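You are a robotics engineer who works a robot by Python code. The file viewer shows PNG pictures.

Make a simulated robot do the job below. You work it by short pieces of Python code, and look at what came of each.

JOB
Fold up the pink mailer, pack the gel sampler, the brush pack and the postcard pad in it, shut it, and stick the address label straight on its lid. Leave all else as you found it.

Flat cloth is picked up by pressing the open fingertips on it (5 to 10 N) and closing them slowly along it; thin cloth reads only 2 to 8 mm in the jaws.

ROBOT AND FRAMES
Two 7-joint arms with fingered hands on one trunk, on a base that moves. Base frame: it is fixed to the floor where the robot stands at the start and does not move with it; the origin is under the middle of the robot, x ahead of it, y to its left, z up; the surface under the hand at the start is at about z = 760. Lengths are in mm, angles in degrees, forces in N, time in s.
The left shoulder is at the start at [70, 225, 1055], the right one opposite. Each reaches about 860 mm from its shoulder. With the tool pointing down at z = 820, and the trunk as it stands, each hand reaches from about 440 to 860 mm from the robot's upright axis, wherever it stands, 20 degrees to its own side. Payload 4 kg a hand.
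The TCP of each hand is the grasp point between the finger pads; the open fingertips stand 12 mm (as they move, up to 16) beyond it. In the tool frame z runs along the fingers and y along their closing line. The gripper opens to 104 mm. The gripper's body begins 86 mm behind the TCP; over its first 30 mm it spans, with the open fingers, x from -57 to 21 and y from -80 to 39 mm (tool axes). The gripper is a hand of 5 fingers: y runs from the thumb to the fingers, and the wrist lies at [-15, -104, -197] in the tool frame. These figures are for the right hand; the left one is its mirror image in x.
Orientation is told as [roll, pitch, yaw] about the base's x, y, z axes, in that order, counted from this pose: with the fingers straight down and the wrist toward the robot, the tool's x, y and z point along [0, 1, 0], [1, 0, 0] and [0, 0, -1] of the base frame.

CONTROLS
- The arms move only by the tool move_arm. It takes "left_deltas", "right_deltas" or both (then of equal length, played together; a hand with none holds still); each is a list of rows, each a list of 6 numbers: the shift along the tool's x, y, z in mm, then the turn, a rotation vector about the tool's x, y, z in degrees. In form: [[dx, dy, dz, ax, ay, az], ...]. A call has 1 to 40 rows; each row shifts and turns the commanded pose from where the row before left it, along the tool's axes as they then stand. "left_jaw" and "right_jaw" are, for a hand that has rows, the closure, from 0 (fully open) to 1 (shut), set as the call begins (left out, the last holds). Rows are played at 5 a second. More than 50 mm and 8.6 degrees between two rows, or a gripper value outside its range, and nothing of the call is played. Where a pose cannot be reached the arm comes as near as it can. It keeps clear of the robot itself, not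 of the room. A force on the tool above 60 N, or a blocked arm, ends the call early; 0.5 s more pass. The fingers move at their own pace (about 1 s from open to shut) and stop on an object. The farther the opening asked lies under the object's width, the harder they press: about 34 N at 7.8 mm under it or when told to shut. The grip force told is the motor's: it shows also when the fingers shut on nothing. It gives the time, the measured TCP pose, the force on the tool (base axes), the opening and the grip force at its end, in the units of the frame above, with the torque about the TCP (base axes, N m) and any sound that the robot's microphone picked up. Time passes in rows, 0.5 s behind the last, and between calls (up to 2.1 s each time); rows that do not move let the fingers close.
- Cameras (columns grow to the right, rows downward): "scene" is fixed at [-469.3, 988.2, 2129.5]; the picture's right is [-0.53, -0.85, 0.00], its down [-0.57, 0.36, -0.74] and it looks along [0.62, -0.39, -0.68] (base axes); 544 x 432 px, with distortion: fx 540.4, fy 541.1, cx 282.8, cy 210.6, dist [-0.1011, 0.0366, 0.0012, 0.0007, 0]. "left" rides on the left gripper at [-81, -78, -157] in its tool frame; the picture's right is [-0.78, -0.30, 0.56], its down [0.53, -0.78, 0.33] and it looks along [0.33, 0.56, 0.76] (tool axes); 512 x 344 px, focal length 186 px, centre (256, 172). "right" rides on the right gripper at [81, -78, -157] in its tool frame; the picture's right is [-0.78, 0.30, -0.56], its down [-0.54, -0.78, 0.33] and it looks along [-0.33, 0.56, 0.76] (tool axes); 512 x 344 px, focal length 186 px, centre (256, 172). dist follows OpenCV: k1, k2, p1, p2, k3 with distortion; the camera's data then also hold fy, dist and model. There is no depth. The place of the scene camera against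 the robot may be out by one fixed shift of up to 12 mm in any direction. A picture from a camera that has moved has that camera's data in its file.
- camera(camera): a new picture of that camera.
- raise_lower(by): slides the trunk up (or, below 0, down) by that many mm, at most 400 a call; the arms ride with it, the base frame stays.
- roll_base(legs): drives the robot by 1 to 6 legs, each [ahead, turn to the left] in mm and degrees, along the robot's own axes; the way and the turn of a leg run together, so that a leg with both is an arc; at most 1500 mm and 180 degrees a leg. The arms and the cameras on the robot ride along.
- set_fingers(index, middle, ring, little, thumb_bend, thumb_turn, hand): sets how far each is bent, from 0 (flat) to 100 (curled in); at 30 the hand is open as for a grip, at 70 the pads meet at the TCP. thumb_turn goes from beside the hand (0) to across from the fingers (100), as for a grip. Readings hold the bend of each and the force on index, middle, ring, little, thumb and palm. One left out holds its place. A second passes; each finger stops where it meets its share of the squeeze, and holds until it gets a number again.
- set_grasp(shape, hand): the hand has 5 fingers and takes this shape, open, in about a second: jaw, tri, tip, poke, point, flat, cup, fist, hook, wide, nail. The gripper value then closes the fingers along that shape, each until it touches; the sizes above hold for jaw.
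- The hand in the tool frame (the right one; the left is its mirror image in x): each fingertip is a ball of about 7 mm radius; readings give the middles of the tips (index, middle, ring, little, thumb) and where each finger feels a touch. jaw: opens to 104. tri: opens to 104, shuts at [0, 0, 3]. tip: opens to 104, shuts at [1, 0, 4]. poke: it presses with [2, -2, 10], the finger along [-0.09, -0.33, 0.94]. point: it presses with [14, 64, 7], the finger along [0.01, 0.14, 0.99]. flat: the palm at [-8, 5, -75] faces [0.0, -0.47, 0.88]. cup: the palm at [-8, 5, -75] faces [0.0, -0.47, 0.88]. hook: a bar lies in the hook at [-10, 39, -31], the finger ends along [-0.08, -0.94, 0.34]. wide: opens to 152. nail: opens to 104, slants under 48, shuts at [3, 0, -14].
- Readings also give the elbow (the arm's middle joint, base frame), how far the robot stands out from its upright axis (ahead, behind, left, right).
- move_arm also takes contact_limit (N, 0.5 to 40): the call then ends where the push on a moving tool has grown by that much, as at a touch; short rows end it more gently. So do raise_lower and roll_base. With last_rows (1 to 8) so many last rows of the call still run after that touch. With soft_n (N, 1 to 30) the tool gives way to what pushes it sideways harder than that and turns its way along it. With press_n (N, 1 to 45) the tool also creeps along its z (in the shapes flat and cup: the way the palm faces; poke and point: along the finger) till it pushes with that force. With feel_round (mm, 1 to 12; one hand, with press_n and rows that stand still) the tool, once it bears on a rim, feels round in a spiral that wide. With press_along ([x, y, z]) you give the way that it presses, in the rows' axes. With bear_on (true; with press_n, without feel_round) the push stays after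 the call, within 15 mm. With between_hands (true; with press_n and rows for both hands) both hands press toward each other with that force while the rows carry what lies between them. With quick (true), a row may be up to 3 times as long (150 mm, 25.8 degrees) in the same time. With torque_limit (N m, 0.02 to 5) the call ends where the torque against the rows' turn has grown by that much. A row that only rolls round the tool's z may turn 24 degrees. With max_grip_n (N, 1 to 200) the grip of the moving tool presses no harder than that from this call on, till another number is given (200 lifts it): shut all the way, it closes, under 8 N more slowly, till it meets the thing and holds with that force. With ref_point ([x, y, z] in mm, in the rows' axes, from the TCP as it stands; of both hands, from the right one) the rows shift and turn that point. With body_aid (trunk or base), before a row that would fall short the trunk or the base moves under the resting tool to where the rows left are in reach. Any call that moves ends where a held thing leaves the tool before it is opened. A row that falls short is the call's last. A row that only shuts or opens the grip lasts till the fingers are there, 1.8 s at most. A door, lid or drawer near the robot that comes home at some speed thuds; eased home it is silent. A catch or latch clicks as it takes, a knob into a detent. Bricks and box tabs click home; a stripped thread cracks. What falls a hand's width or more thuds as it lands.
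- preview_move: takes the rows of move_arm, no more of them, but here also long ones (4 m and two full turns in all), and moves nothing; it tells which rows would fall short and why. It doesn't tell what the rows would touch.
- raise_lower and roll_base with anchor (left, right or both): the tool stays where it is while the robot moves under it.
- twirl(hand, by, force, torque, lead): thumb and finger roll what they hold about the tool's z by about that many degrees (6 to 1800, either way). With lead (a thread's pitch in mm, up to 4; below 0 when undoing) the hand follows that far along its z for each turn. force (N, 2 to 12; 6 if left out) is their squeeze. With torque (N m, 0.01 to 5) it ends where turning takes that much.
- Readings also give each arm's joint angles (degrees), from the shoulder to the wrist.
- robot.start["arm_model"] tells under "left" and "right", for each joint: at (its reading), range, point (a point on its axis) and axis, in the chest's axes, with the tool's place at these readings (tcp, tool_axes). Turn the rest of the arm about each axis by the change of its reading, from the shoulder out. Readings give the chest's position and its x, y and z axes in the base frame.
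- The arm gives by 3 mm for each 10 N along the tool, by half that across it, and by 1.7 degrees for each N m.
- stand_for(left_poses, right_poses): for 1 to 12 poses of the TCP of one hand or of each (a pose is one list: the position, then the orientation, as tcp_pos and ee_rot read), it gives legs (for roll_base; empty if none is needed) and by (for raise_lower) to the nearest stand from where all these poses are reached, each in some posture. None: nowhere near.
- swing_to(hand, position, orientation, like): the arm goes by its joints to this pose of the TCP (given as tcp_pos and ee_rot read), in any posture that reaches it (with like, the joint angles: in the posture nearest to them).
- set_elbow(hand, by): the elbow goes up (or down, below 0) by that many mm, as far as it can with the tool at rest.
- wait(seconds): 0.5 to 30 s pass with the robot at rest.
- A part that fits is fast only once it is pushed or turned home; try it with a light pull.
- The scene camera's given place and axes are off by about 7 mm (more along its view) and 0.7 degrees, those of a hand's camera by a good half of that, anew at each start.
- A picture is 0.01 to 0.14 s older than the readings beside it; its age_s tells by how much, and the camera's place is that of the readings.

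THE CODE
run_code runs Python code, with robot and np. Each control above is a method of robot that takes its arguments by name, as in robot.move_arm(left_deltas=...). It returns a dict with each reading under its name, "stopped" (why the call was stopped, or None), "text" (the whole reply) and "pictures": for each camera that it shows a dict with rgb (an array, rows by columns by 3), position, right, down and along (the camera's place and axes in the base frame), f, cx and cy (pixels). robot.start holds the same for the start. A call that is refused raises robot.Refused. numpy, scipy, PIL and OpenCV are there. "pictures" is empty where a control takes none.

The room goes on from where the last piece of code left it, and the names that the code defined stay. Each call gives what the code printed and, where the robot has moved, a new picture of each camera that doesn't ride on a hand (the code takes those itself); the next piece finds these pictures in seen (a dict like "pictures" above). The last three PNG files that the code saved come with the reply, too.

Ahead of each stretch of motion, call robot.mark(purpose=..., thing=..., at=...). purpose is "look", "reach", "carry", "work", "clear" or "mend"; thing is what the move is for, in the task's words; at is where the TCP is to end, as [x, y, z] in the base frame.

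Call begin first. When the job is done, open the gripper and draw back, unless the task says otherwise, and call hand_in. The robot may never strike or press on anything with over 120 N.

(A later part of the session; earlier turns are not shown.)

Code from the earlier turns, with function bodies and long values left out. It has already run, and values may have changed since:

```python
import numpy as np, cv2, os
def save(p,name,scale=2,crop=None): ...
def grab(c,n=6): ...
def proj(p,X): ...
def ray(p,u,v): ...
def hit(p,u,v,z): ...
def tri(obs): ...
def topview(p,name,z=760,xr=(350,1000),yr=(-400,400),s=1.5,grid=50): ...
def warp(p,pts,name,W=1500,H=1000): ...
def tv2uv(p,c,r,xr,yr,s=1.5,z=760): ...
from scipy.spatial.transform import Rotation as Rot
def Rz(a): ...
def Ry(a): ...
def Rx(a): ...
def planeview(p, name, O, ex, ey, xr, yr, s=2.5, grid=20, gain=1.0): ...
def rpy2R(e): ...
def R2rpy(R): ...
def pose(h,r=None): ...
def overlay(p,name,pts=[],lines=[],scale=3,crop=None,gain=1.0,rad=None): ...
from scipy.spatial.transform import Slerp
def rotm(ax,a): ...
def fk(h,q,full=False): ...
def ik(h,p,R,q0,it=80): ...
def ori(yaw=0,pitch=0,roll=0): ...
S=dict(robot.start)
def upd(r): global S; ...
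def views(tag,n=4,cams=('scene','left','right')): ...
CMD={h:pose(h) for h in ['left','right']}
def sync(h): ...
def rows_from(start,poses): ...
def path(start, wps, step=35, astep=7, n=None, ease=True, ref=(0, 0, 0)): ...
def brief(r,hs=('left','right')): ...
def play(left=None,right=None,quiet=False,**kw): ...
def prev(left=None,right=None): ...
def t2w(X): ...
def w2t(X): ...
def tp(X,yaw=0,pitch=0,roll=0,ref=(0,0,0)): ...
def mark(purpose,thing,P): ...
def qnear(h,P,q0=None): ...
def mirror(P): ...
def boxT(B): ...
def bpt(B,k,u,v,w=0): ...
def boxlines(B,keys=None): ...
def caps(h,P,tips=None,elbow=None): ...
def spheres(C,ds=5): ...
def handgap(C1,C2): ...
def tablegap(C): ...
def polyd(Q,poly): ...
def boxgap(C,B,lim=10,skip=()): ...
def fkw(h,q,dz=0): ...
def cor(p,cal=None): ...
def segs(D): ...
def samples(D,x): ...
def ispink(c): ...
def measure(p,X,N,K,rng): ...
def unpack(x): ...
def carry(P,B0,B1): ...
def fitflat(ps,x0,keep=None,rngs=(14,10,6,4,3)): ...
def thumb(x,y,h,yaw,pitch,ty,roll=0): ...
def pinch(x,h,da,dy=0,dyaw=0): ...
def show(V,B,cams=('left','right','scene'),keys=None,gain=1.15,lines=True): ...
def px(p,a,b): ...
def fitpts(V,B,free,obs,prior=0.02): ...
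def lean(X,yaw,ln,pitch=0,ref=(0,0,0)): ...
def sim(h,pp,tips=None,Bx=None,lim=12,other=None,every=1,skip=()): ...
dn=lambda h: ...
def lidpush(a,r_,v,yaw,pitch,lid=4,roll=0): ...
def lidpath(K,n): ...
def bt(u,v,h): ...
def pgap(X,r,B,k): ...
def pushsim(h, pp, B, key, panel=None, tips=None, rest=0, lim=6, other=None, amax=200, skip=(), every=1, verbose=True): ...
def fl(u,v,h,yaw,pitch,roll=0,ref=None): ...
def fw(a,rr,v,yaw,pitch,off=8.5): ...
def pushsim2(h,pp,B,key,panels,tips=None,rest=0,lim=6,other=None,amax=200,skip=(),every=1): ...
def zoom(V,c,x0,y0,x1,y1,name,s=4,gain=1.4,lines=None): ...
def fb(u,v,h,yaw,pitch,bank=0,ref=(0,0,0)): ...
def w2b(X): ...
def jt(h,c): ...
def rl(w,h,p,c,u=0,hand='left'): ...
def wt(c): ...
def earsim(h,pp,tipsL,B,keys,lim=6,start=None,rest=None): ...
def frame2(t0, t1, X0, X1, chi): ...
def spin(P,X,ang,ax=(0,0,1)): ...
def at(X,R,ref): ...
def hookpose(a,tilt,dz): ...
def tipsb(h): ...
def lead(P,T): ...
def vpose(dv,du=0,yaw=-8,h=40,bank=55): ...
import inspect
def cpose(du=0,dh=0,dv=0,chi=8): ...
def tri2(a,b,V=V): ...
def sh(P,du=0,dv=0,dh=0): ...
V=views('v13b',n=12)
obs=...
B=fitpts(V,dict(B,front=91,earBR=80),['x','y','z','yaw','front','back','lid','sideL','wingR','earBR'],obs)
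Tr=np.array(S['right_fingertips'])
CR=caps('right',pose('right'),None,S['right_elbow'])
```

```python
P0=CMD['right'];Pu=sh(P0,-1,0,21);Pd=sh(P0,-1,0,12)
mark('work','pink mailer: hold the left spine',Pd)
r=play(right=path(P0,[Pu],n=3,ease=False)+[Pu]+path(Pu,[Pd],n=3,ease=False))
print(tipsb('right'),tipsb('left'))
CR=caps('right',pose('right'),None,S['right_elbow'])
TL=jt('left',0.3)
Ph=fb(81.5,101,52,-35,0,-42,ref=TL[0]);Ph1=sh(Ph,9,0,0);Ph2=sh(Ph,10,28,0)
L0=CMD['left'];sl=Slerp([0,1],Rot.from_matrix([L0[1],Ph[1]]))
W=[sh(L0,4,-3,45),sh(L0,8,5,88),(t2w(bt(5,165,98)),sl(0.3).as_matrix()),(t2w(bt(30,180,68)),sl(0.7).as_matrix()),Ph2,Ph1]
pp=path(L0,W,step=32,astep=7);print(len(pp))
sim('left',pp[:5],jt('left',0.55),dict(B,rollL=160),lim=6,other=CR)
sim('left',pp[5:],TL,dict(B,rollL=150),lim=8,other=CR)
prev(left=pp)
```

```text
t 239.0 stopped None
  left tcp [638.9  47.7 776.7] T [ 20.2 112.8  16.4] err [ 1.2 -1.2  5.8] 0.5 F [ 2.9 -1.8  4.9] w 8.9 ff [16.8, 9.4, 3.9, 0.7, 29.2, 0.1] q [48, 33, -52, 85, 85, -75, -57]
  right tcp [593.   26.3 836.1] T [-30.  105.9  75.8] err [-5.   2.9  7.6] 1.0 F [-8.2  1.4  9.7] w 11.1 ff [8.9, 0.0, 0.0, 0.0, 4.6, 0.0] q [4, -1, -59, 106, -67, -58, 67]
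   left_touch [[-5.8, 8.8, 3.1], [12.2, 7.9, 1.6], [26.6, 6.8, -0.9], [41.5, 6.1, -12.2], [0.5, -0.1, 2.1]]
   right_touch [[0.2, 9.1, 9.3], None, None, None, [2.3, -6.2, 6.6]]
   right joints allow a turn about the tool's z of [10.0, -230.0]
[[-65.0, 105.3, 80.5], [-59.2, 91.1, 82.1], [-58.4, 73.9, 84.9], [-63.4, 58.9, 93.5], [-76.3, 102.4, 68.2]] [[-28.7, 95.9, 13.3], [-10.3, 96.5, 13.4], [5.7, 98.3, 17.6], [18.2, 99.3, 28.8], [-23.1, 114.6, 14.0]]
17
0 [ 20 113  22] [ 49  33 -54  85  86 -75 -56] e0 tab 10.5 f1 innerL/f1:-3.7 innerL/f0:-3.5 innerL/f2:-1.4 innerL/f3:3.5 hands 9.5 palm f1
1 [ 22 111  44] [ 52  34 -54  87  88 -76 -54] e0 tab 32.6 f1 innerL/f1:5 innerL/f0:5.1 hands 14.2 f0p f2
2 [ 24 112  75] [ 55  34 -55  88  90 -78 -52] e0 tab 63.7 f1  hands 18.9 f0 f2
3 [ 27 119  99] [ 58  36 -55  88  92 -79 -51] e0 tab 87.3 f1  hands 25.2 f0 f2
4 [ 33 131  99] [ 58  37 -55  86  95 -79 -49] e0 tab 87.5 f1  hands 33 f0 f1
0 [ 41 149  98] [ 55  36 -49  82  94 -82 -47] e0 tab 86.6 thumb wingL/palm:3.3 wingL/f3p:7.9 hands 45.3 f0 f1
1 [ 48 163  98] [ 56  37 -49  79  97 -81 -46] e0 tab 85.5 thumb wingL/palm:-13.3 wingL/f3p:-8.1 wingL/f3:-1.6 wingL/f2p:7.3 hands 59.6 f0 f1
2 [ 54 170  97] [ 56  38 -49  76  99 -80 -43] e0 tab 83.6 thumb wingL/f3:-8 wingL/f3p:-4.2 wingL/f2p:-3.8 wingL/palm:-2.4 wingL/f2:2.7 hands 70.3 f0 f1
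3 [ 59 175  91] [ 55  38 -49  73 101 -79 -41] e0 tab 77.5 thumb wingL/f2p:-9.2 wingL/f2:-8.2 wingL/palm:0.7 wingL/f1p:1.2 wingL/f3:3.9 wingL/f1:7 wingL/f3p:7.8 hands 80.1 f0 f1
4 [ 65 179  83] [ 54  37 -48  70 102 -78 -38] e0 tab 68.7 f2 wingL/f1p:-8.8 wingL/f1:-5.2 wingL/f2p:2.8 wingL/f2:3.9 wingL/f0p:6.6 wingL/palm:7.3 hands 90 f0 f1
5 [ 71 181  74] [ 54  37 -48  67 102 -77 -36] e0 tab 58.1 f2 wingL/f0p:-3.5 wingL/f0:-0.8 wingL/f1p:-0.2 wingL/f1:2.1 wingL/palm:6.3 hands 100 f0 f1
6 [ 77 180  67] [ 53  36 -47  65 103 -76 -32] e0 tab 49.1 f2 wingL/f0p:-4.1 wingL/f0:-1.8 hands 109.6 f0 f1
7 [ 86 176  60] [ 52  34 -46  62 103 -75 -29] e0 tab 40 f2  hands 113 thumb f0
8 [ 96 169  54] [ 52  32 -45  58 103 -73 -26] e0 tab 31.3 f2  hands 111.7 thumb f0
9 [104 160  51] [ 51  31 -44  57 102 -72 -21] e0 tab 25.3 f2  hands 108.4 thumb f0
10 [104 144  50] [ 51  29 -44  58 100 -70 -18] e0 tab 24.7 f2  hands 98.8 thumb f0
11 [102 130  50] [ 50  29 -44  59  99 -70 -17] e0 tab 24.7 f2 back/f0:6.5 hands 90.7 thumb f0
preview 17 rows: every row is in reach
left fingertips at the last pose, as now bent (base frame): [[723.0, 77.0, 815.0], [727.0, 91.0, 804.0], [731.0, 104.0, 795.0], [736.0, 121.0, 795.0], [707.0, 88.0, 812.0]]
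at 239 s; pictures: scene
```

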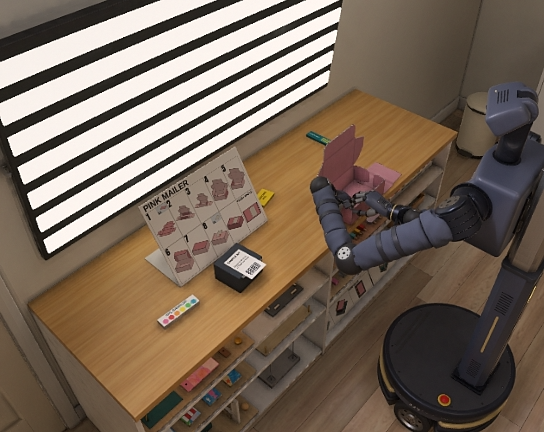

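```python
V=views('v14',n=8);show(V,B,cams=('left','right'),lines=False)
zoom(V,'left',620,260,860,520,'a.png',s=4,gain=1.6)
zoom(V,'right',500,430,740,730,'b.png',s=4,gain=2.4)
print(S['right_fingertips'],S['right_bend'])
```

```text
[[3.5, 8.7, 2.9], [-11.3, 12.9, 3.8], [-28.2, 14.5, -0.3], [-41.6, 16.6, -12.1], [1.7, -8.2, 2.5]] [70.0, 65.0, 65.0, 65.0, 66.0, 100.0]
at 239 s; pictures: a.png, b.png
```

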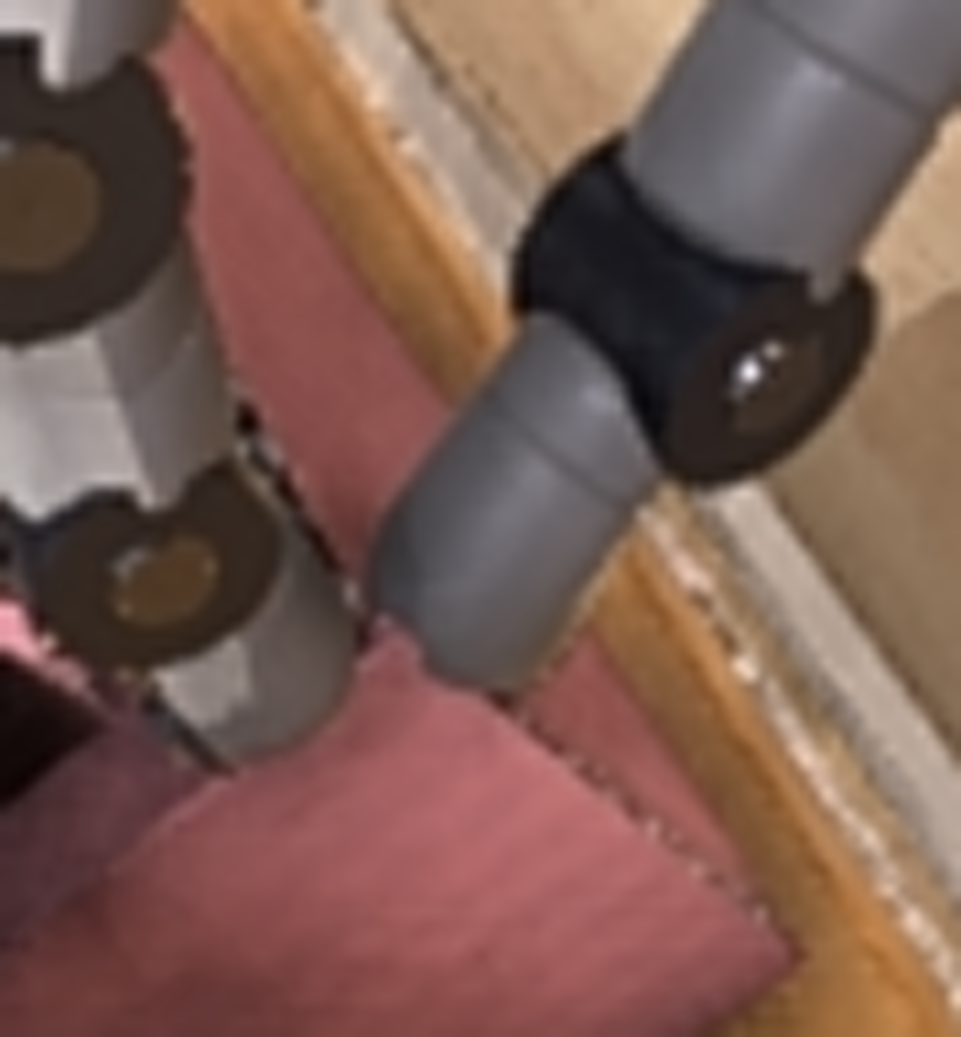

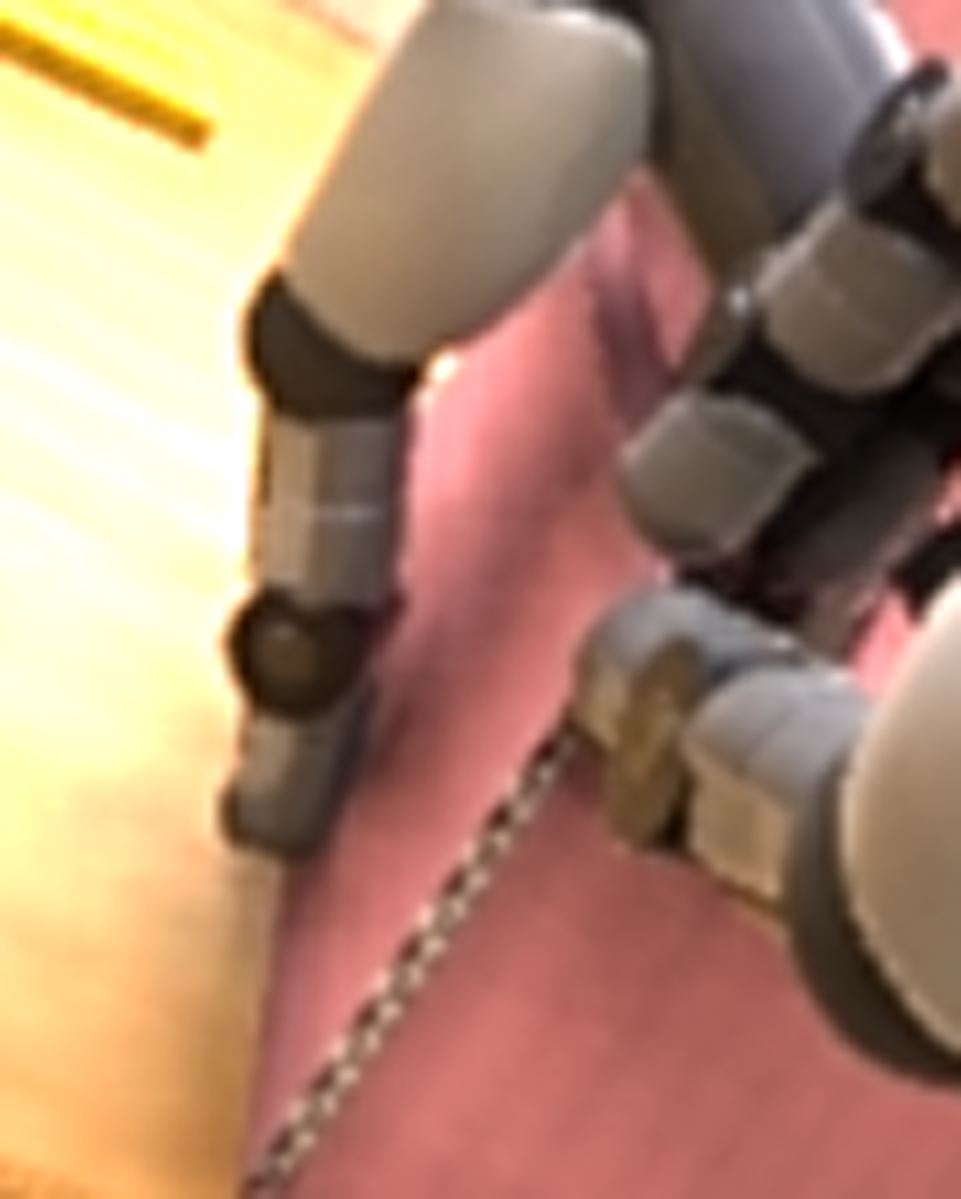

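```python
show(V,B)
```

```text
at 239 s; pictures: a.png, b.png, c.png
```

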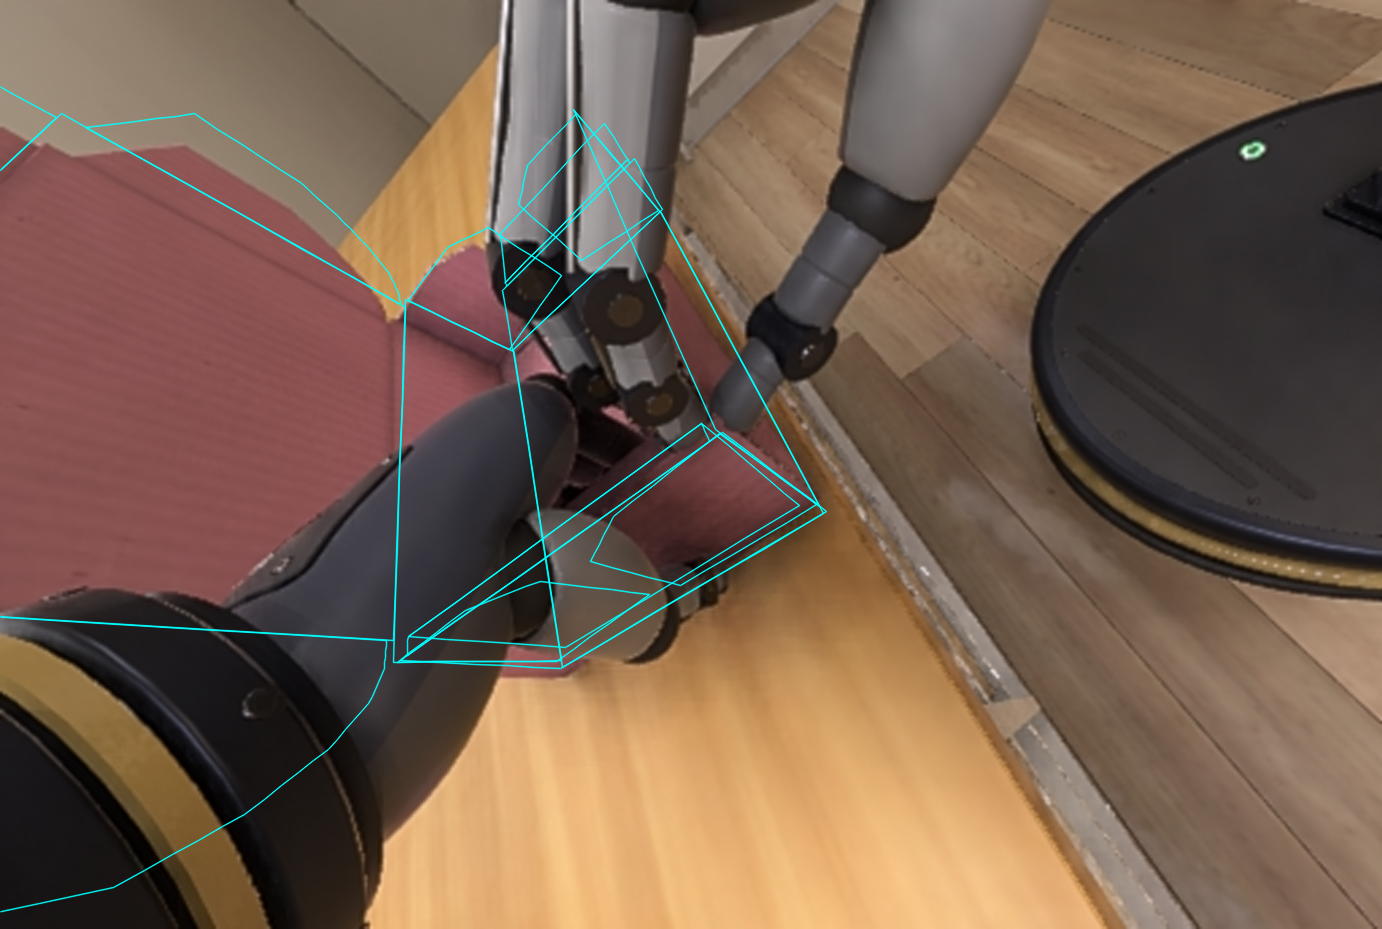

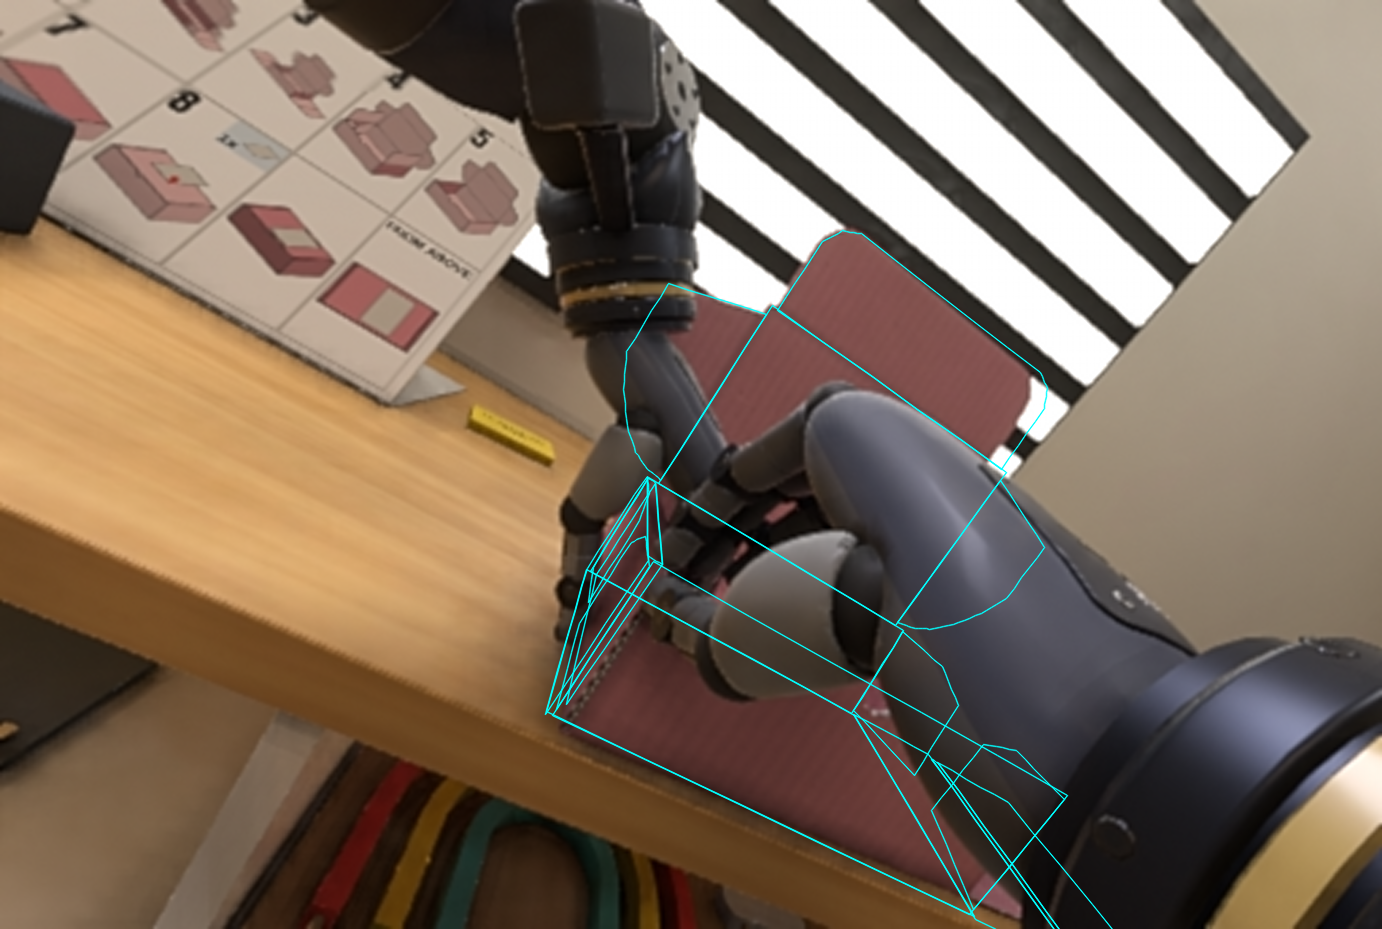

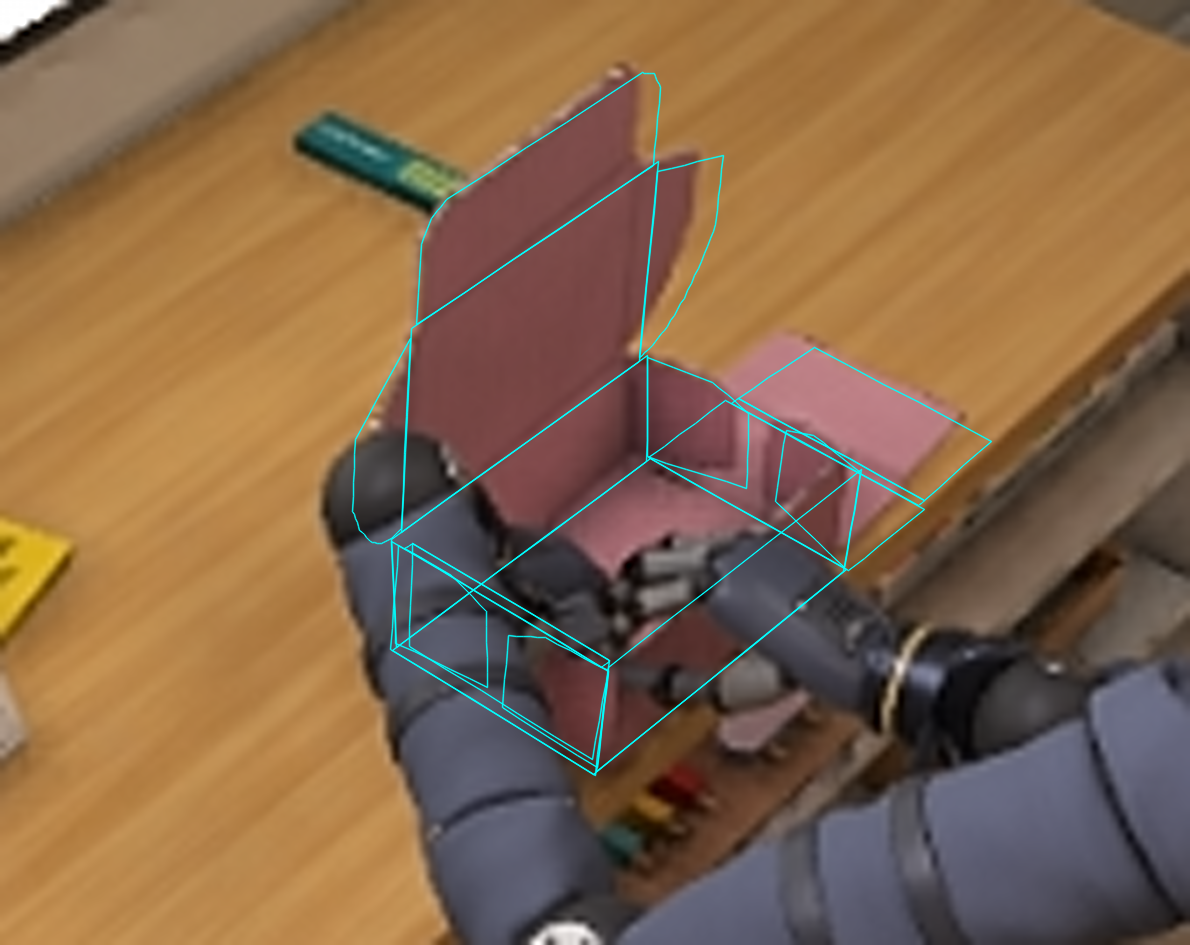

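```python
obs=[('left','back',141.4,-109.8,392,320),('left','base',69,-109.8,502,363),('left','base',-70.3,112.7,818,499),('left','sideL',-70.3,186,714,414),('right','base',-70.3,112.7,558,731),
('right','lid',275.5,102,772,305),('left','lid',275.5,-102,44,143),('left','wingR',248,-165,185,146),
('scene','back',141.4,-109.8,634,352),('scene','base',69,-109.8,630,452),('scene','front',-142.4,-109.8,843,460),('scene','innerR',63,-263.5,786,330),('scene','wingR',248,-165,698,150)]
B=fitpts(V,B,['x','y','yaw','front','back','lid','sideL'],obs)
print(tipsb('right'),tipsb('left'))
Pl=pose('left');print([np.round(w2b(Pl[0]+Pl[1]@np.array(t)),1) for t in S['left_touch']])
Tq=jt('right',0.74)   # free opening 27
Rr=CMD['right'][1]
Phov=at((-52,106.0,88.5),Rr,Tq[0]);print([np.round(w2b(Phov[0]+Rr@t),1) for t in Tq])
print(handgap(caps('right',Phov,Tq),caps('left',Pl,None,S['left_elbow'])),np.round(w2b(Phov[0])-w2b(CMD['right'][0]),1))
```

```text
{'x': 43.3, 'y': -0.5, 'yaw': 0.4, 'front': 91.8, 'back': 80.8, 'lid': 8.5, 'sideL': 90.9} res [-0.3, -0.8, 0.3, 0.0, 0.3, -0.5, 0.1, -0.1, 0.2, -3.9, -1.8, -0.2, 1.2, 0.2, -2.5, -1.2, -1.5, -0.9, -0.2, 0.2, 0.4, -1.0, -0.2, 0.5, -0.5, -0.7]
[[-65.0, 111.0, 80.5], [-60.0, 96.5, 82.1], [-60.1, 79.3, 84.9], [-65.9, 64.6, 93.5], [-76.5, 108.7, 68.2]] [[-29.2, 99.6, 13.3], [-10.8, 99.3, 13.4], [5.3, 100.3, 17.6], [17.8, 100.6, 28.8], [-22.6, 118.1, 14.0]]
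[array([-28.7, 105. ,  13.3]), array([-10.7, 104.8,  14.8]), array([  3.7, 105.1,  17.3]), array([ 18.7, 104.9,  28.6]), array([-21.9, 113.5,  14.3])]
[array([-52. , 106. ,  88.5]), array([-50.1,  89.1,  87.3]), array([-50.7,  72.6,  89.8]), array([-58.8,  56.1,  98.7]), array([-80.7,  98.9,  58. ])]
(np.float64(-2.5), 'f1', 'palm') [-0.5 -4.9  7.5]
at 239 s; pictures: none, as the robot has not moved
```

```python
Tq=wt(0.85)
Phov=at((-53.5,105.8,87),Rr,Tq[0])
mark('work','pink mailer: pin the left spine',Phov)
r=play(right=path(CMD['right'],[sh(Phov,-2,3,1),Phov],n=4,ease=False),right_jaw=0.85)
print(tipsb('right'),tipsb('left'),S['right_fingertips'])
V=views('v15',n=8,cams=('left','right'));show(V,B,cams=('left','right'),lines=False)
zoom(V,'left',620,260,860,520,'a.png',s=4,gain=1.6)
zoom(V,'right',500,430,740,730,'b.png',s=4,gain=2.4)
```

```text
t 240.3 stopped None
  left tcp [637.8  47.5 776.8] T [ 19.  112.9  16.5] err [ 0.1 -1.1  5.9] 0.2 F [ 1.6 -1.3  5.6] w 8.9 ff [16.9, 9.0, 3.9, 0.3, 29.4, 0.0] q [48, 33, -52, 85, 85, -75, -57]
  right tcp [598.4  20.6 836.8] T [-26.5  98.9  76.5] err [-1.   0.9  0.8] 0.2 F [-1.6  0.1  1. ] w 24.1 ff [0.0, 0.0, 0.0, 0.1, 0.1, 0.1] q [4, -1, -58, 107, -66, -58, 66]
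   left_touch [[-6.0, 10.5, 2.3], [11.9, 8.3, 1.9], [27.9, 7.6, -0.9], [41.7, 5.4, -13.3], [0.2, 0.2, 2.3]]
   right_touch [None, [-9.6, 36.7, 1.2], None, None, None]
   right joints allow a turn about the tool's z of [10.0, -230.0]
[[-54.9, 106.5, 87.2], [-53.1, 89.9, 87.5], [-53.1, 72.0, 89.2], [-59.4, 57.1, 96.7], [-80.4, 100.2, 60.7]] [[-30.3, 99.8, 13.4], [-12.4, 100.7, 14.9], [4.5, 100.5, 17.9], [17.7, 100.4, 29.1], [-23.8, 118.2, 14.1]] [[5.8, 17.7, 4.0], [-10.9, 18.7, 3.1], [-28.5, 19.5, -0.1], [-42.2, 20.4, -11.5], [0.5, -19.2, 2.5]]
at 240 s; pictures: scene, a.png, b.png
```

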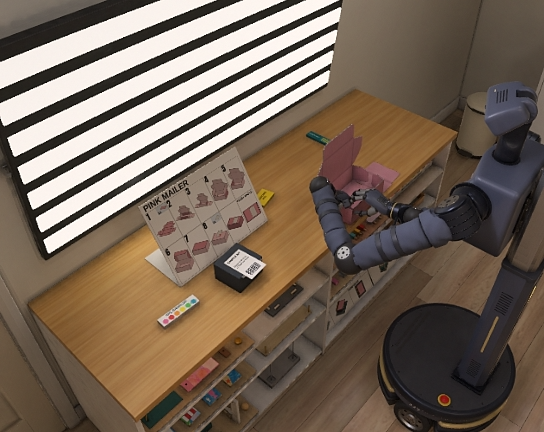

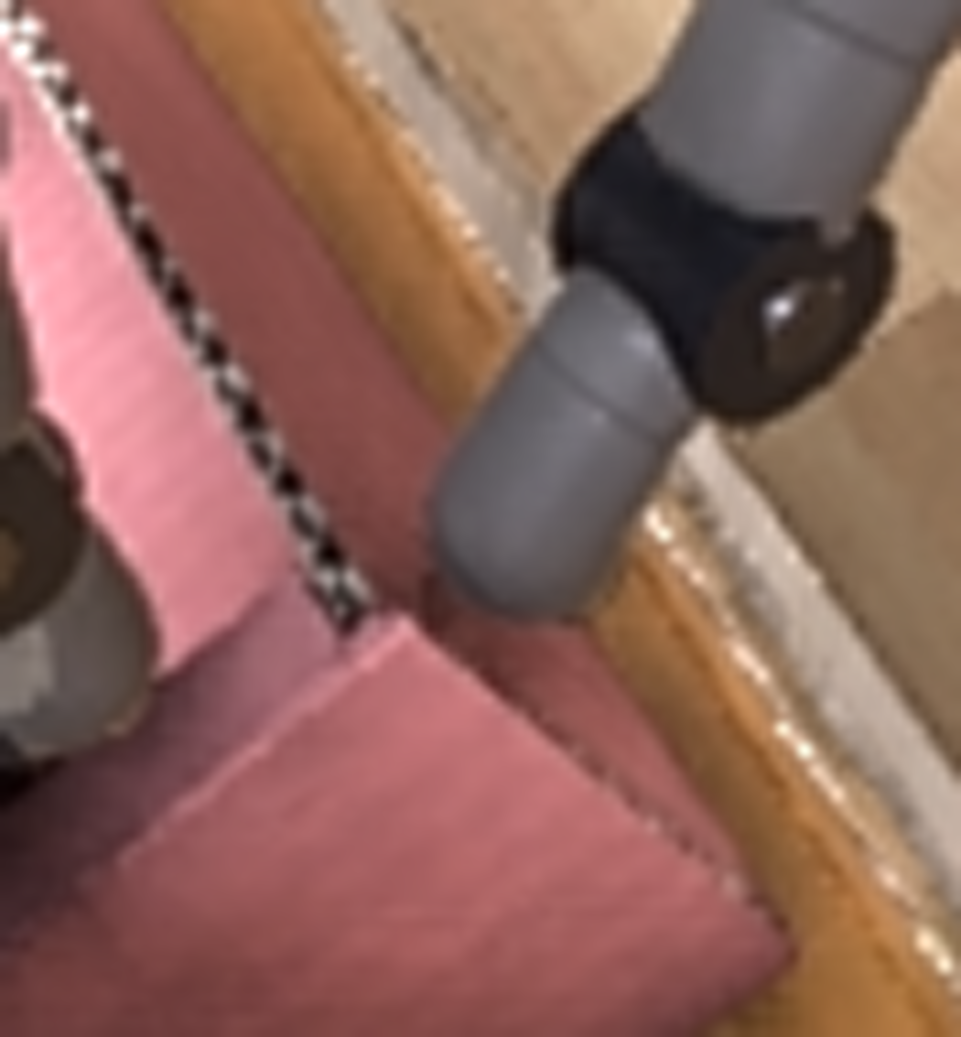

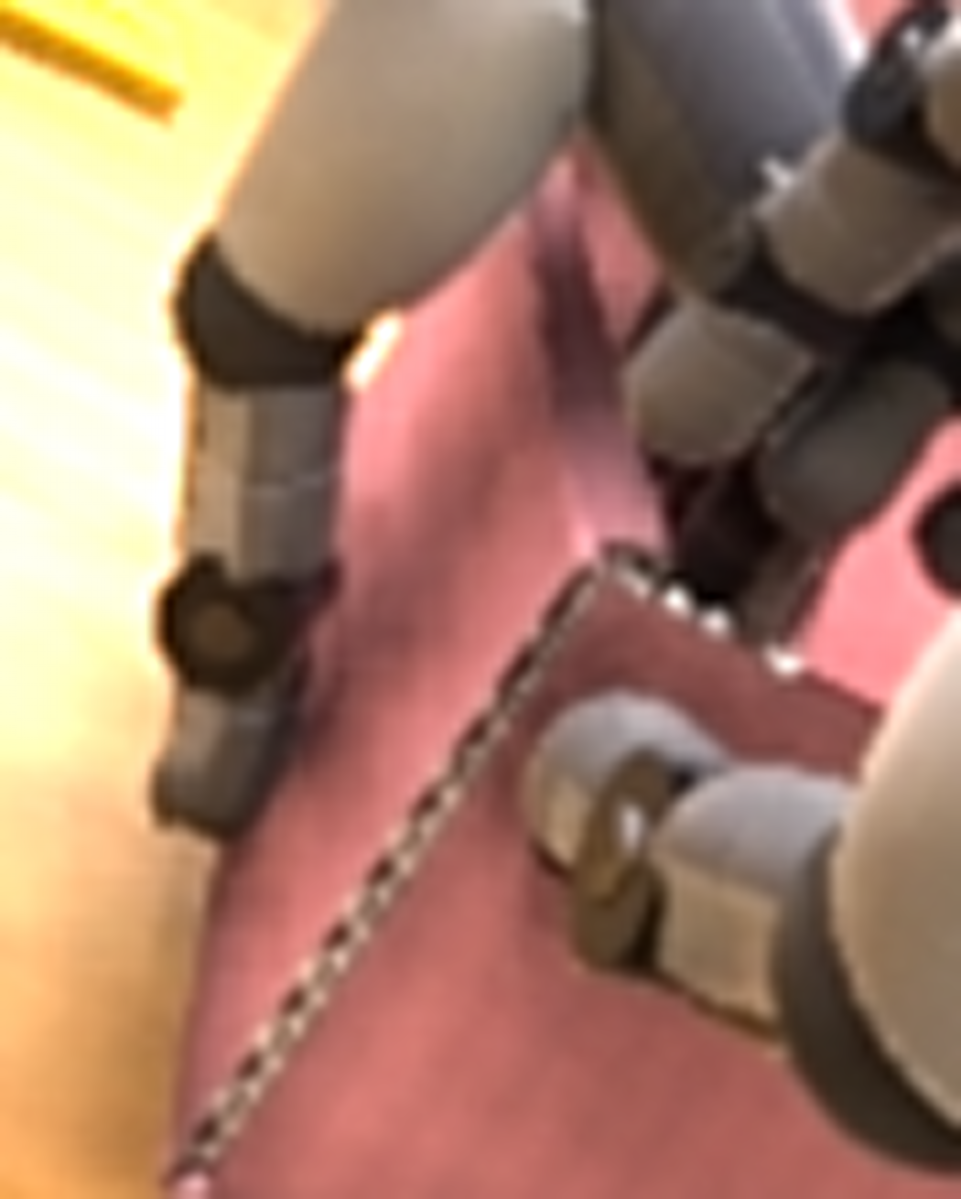

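```python
for n,a,b in [('ridge',(689,405.5),(665.8,565.5)),('outer top',(718.8,414.7),(648.8,569.8)),('idx',(637,425),(673,528)),('thumb',(746,393),(648,622))]:
    X,e=tri2(a,b,V);print(n,np.round(w2b(X),1),np.round(e,1))
for c in ('left','right'):
    print(c,[np.round((proj(cor(V[c]),t2w(bt(*x)))+.5)*2.7).tolist() for x in tipsb('right')[::4]])
L=[[t2w(bt(-66,107.3,77)),t2w(bt(66,107.3,77))]]
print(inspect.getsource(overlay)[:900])
```

```text
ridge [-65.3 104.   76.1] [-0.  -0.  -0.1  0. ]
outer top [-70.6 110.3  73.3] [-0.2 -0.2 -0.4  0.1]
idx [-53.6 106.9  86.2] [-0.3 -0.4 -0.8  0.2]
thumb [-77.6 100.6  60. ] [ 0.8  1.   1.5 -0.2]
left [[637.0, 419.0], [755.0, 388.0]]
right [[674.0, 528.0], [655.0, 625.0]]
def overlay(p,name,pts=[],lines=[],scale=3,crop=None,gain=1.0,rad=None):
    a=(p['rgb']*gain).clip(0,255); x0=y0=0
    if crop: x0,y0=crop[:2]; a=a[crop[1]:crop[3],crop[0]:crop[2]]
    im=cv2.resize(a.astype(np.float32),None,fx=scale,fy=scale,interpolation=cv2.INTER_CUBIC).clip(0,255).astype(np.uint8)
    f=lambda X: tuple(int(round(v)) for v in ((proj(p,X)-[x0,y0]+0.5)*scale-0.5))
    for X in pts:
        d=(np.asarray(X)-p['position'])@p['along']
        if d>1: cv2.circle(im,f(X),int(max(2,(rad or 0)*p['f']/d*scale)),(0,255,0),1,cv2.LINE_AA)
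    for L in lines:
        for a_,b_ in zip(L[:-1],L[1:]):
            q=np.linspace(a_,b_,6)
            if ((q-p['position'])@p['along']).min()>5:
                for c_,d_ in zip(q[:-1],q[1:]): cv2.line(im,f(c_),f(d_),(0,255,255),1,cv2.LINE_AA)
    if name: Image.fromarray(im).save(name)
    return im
at 240 s; pictures: none, as the robot has not moved
```

```python
P0=CMD['right'];P1=sh(P0,-0.5,-3,-1);P2=sh(P0,2.5,-3.6,-18)
r=play(right=[P1]+path(P1,[P2],n=4,ease=False))
print(tipsb('right'),tipsb('left'),S['right_fingertips'])
V=views('v16',n=8);show(V,B,cams=('left','right'),lines=False)
zoom(V,'left',620,260,860,520,'a.png',s=4,gain=1.6)
zoom(V,'right',500,430,740,730,'b.png',s=4,gain=2.4)
```

```text
t 241.8 stopped None
  left tcp [637.8  47.5 776.8] T [ 19.  112.9  16.5] err [ 0.1 -1.1  5.9] 0.4 F [3.9 0.2 5.1] w 9.3 ff [16.4, 9.6, 3.8, 0.5, 29.4, 0.0] q [48, 33, -52, 85, 85, -75, -57]
  right tcp [600.4  17.5 827. ] T [-25.6  95.3  66.7] err [-2.6  0.9  9. ] 1.4 F [-6.2 -3.2 12.7] w 24.3 ff [12.6, 0.1, 0.0, 0.0, 0.0, 0.1] q [4, 0, -58, 106, -68, -56, 70]
   left_touch [[-6.1, 9.9, 3.8], [9.7, 8.7, 1.9], [27.7, 6.6, -1.0], [41.7, 4.9, -13.5], [0.4, -0.8, 1.7]]
   right_touch [[9.3, 24.3, 10.3], [-10.0, 37.2, -0.2], None, None, None]
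   right joints allow a turn about the tool's z of [10.0, -230.0]
[[-49.0, 102.3, 81.8], [-52.5, 87.4, 76.4], [-52.5, 68.4, 79.4], [-58.9, 53.4, 86.7], [-79.2, 96.8, 50.7]] [[-30.9, 101.3, 13.0], [-13.9, 100.2, 14.2], [4.5, 100.4, 18.0], [17.6, 100.3, 29.3], [-23.7, 118.2, 14.1]] [[5.0, 24.1, 5.0], [-9.8, 17.5, 4.2], [-28.5, 19.5, -0.1], [-42.2, 20.4, -11.5], [0.5, -19.2, 2.5]]
at 242 s; pictures: scene, a.png, b.png
```

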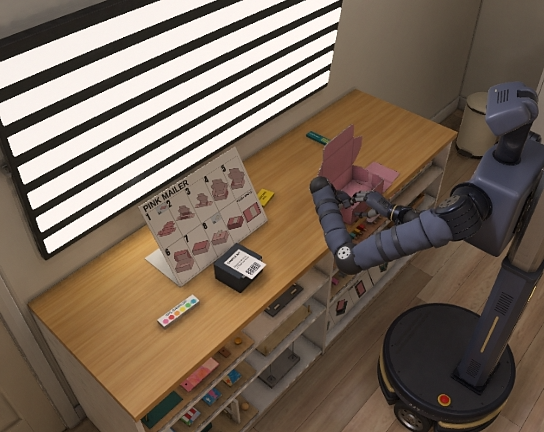

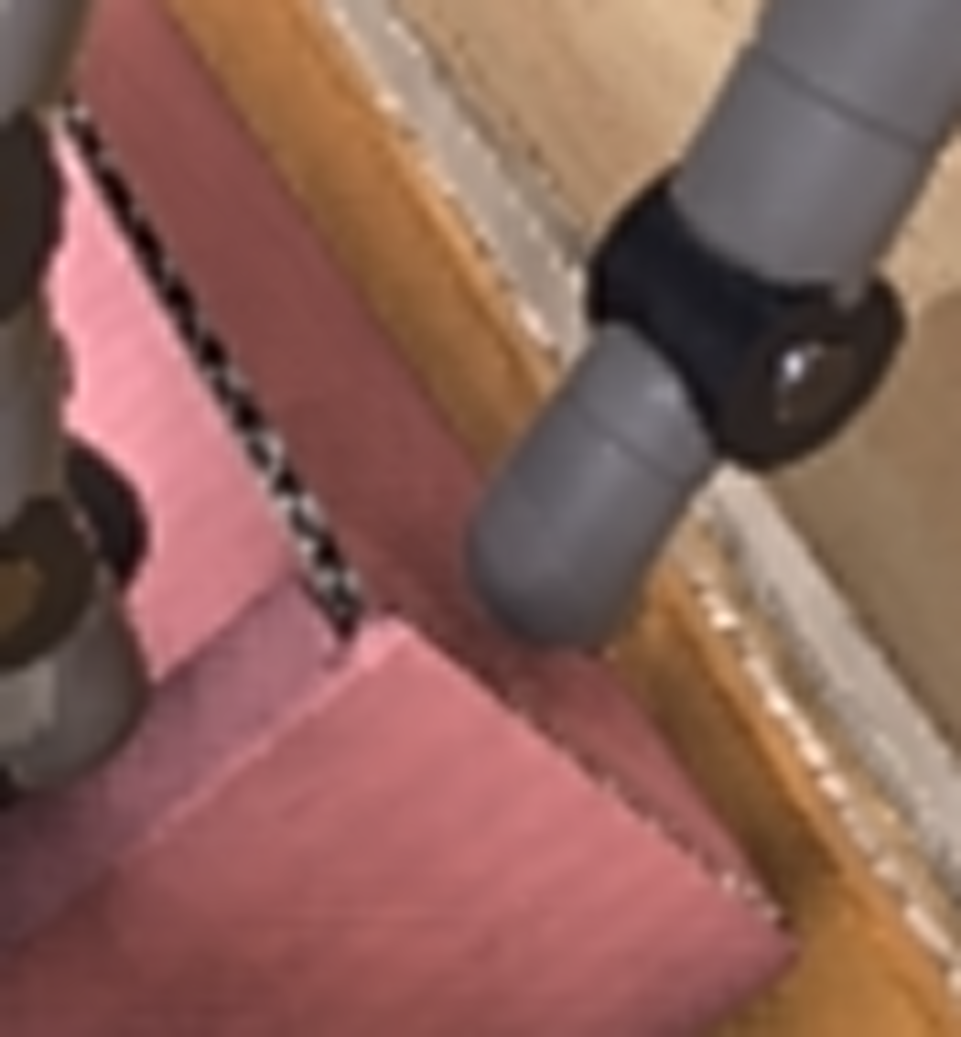

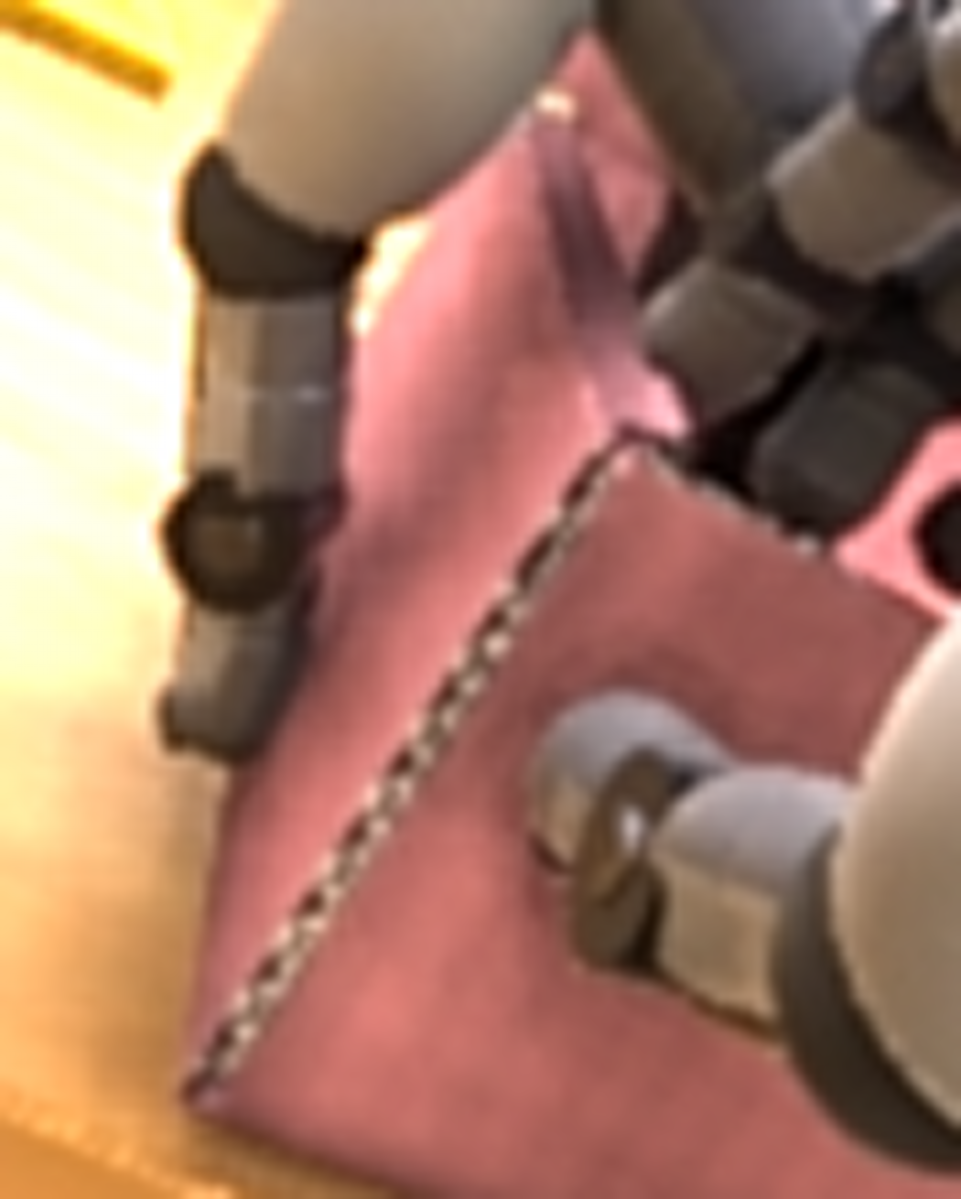

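```python
P0=CMD['right'];P1=sh(P0,-2.5,1.0,13);P1b=sh(P0,-2.5,2.0,13);P2=sh(P0,0,1.9,-2)
r=play(right=path(P0,[P1],n=2,ease=False)+[P1b]+path(P1b,[P2],n=3,ease=False))
print(tipsb('right'),tipsb('left'),S['right_fingertips'])
V=views('v17',n=8);show(V,B)
zoom(V,'right',500,430,740,730,'b.png',s=4,gain=2.4)
```

```text
t 243.5 stopped None
  left tcp [639.3  49.8 776.6] T [ 21.2 114.7  16.3] err [2.2 0.7 5.7] 0.4 F [3.5 0.5 4.1] w 9.4 ff [16.2, 9.5, 3.6, 0.1, 29.6, 0.1] q [48, 33, -52, 85, 85, -75, -58]
  right tcp [597.5  18.6 825.8] T [-28.   97.2  65.5] err [-5.   0.9  9.8] 1.5 F [-6.5 -3.7 15.3] w 26.3 ff [15.4, 0.0, 0.0, 0.1, 0.0, 0.0] q [4, 0, -58, 105, -69, -57, 71]
   left_touch [[-6.9, 9.3, 3.1], [9.9, 8.1, 2.8], [27.2, 6.5, -0.8], None, [-0.5, 0.0, 2.5]]
   right_touch [[8.9, 25.0, 10.9], [-11.1, 39.4, -1.3], None, None, None]
   right joints allow a turn about the tool's z of [10.0, -220.0]
[[-52.2, 106.4, 81.4], [-53.9, 87.9, 77.2], [-54.9, 70.2, 78.2], [-61.4, 55.3, 85.4], [-81.6, 98.7, 49.5]] [[-28.8, 103.0, 12.8], [-12.2, 103.1, 14.6], [6.6, 102.3, 17.9], [19.8, 102.2, 29.2], [-21.6, 120.0, 13.9]] [[7.3, 24.3, 4.2], [-11.1, 19.7, 3.5], [-28.5, 19.5, -0.1], [-42.2, 20.4, -11.5], [0.5, -19.2, 2.5]]
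at 243 s; pictures: scene, a.png, c.png, b.png
```

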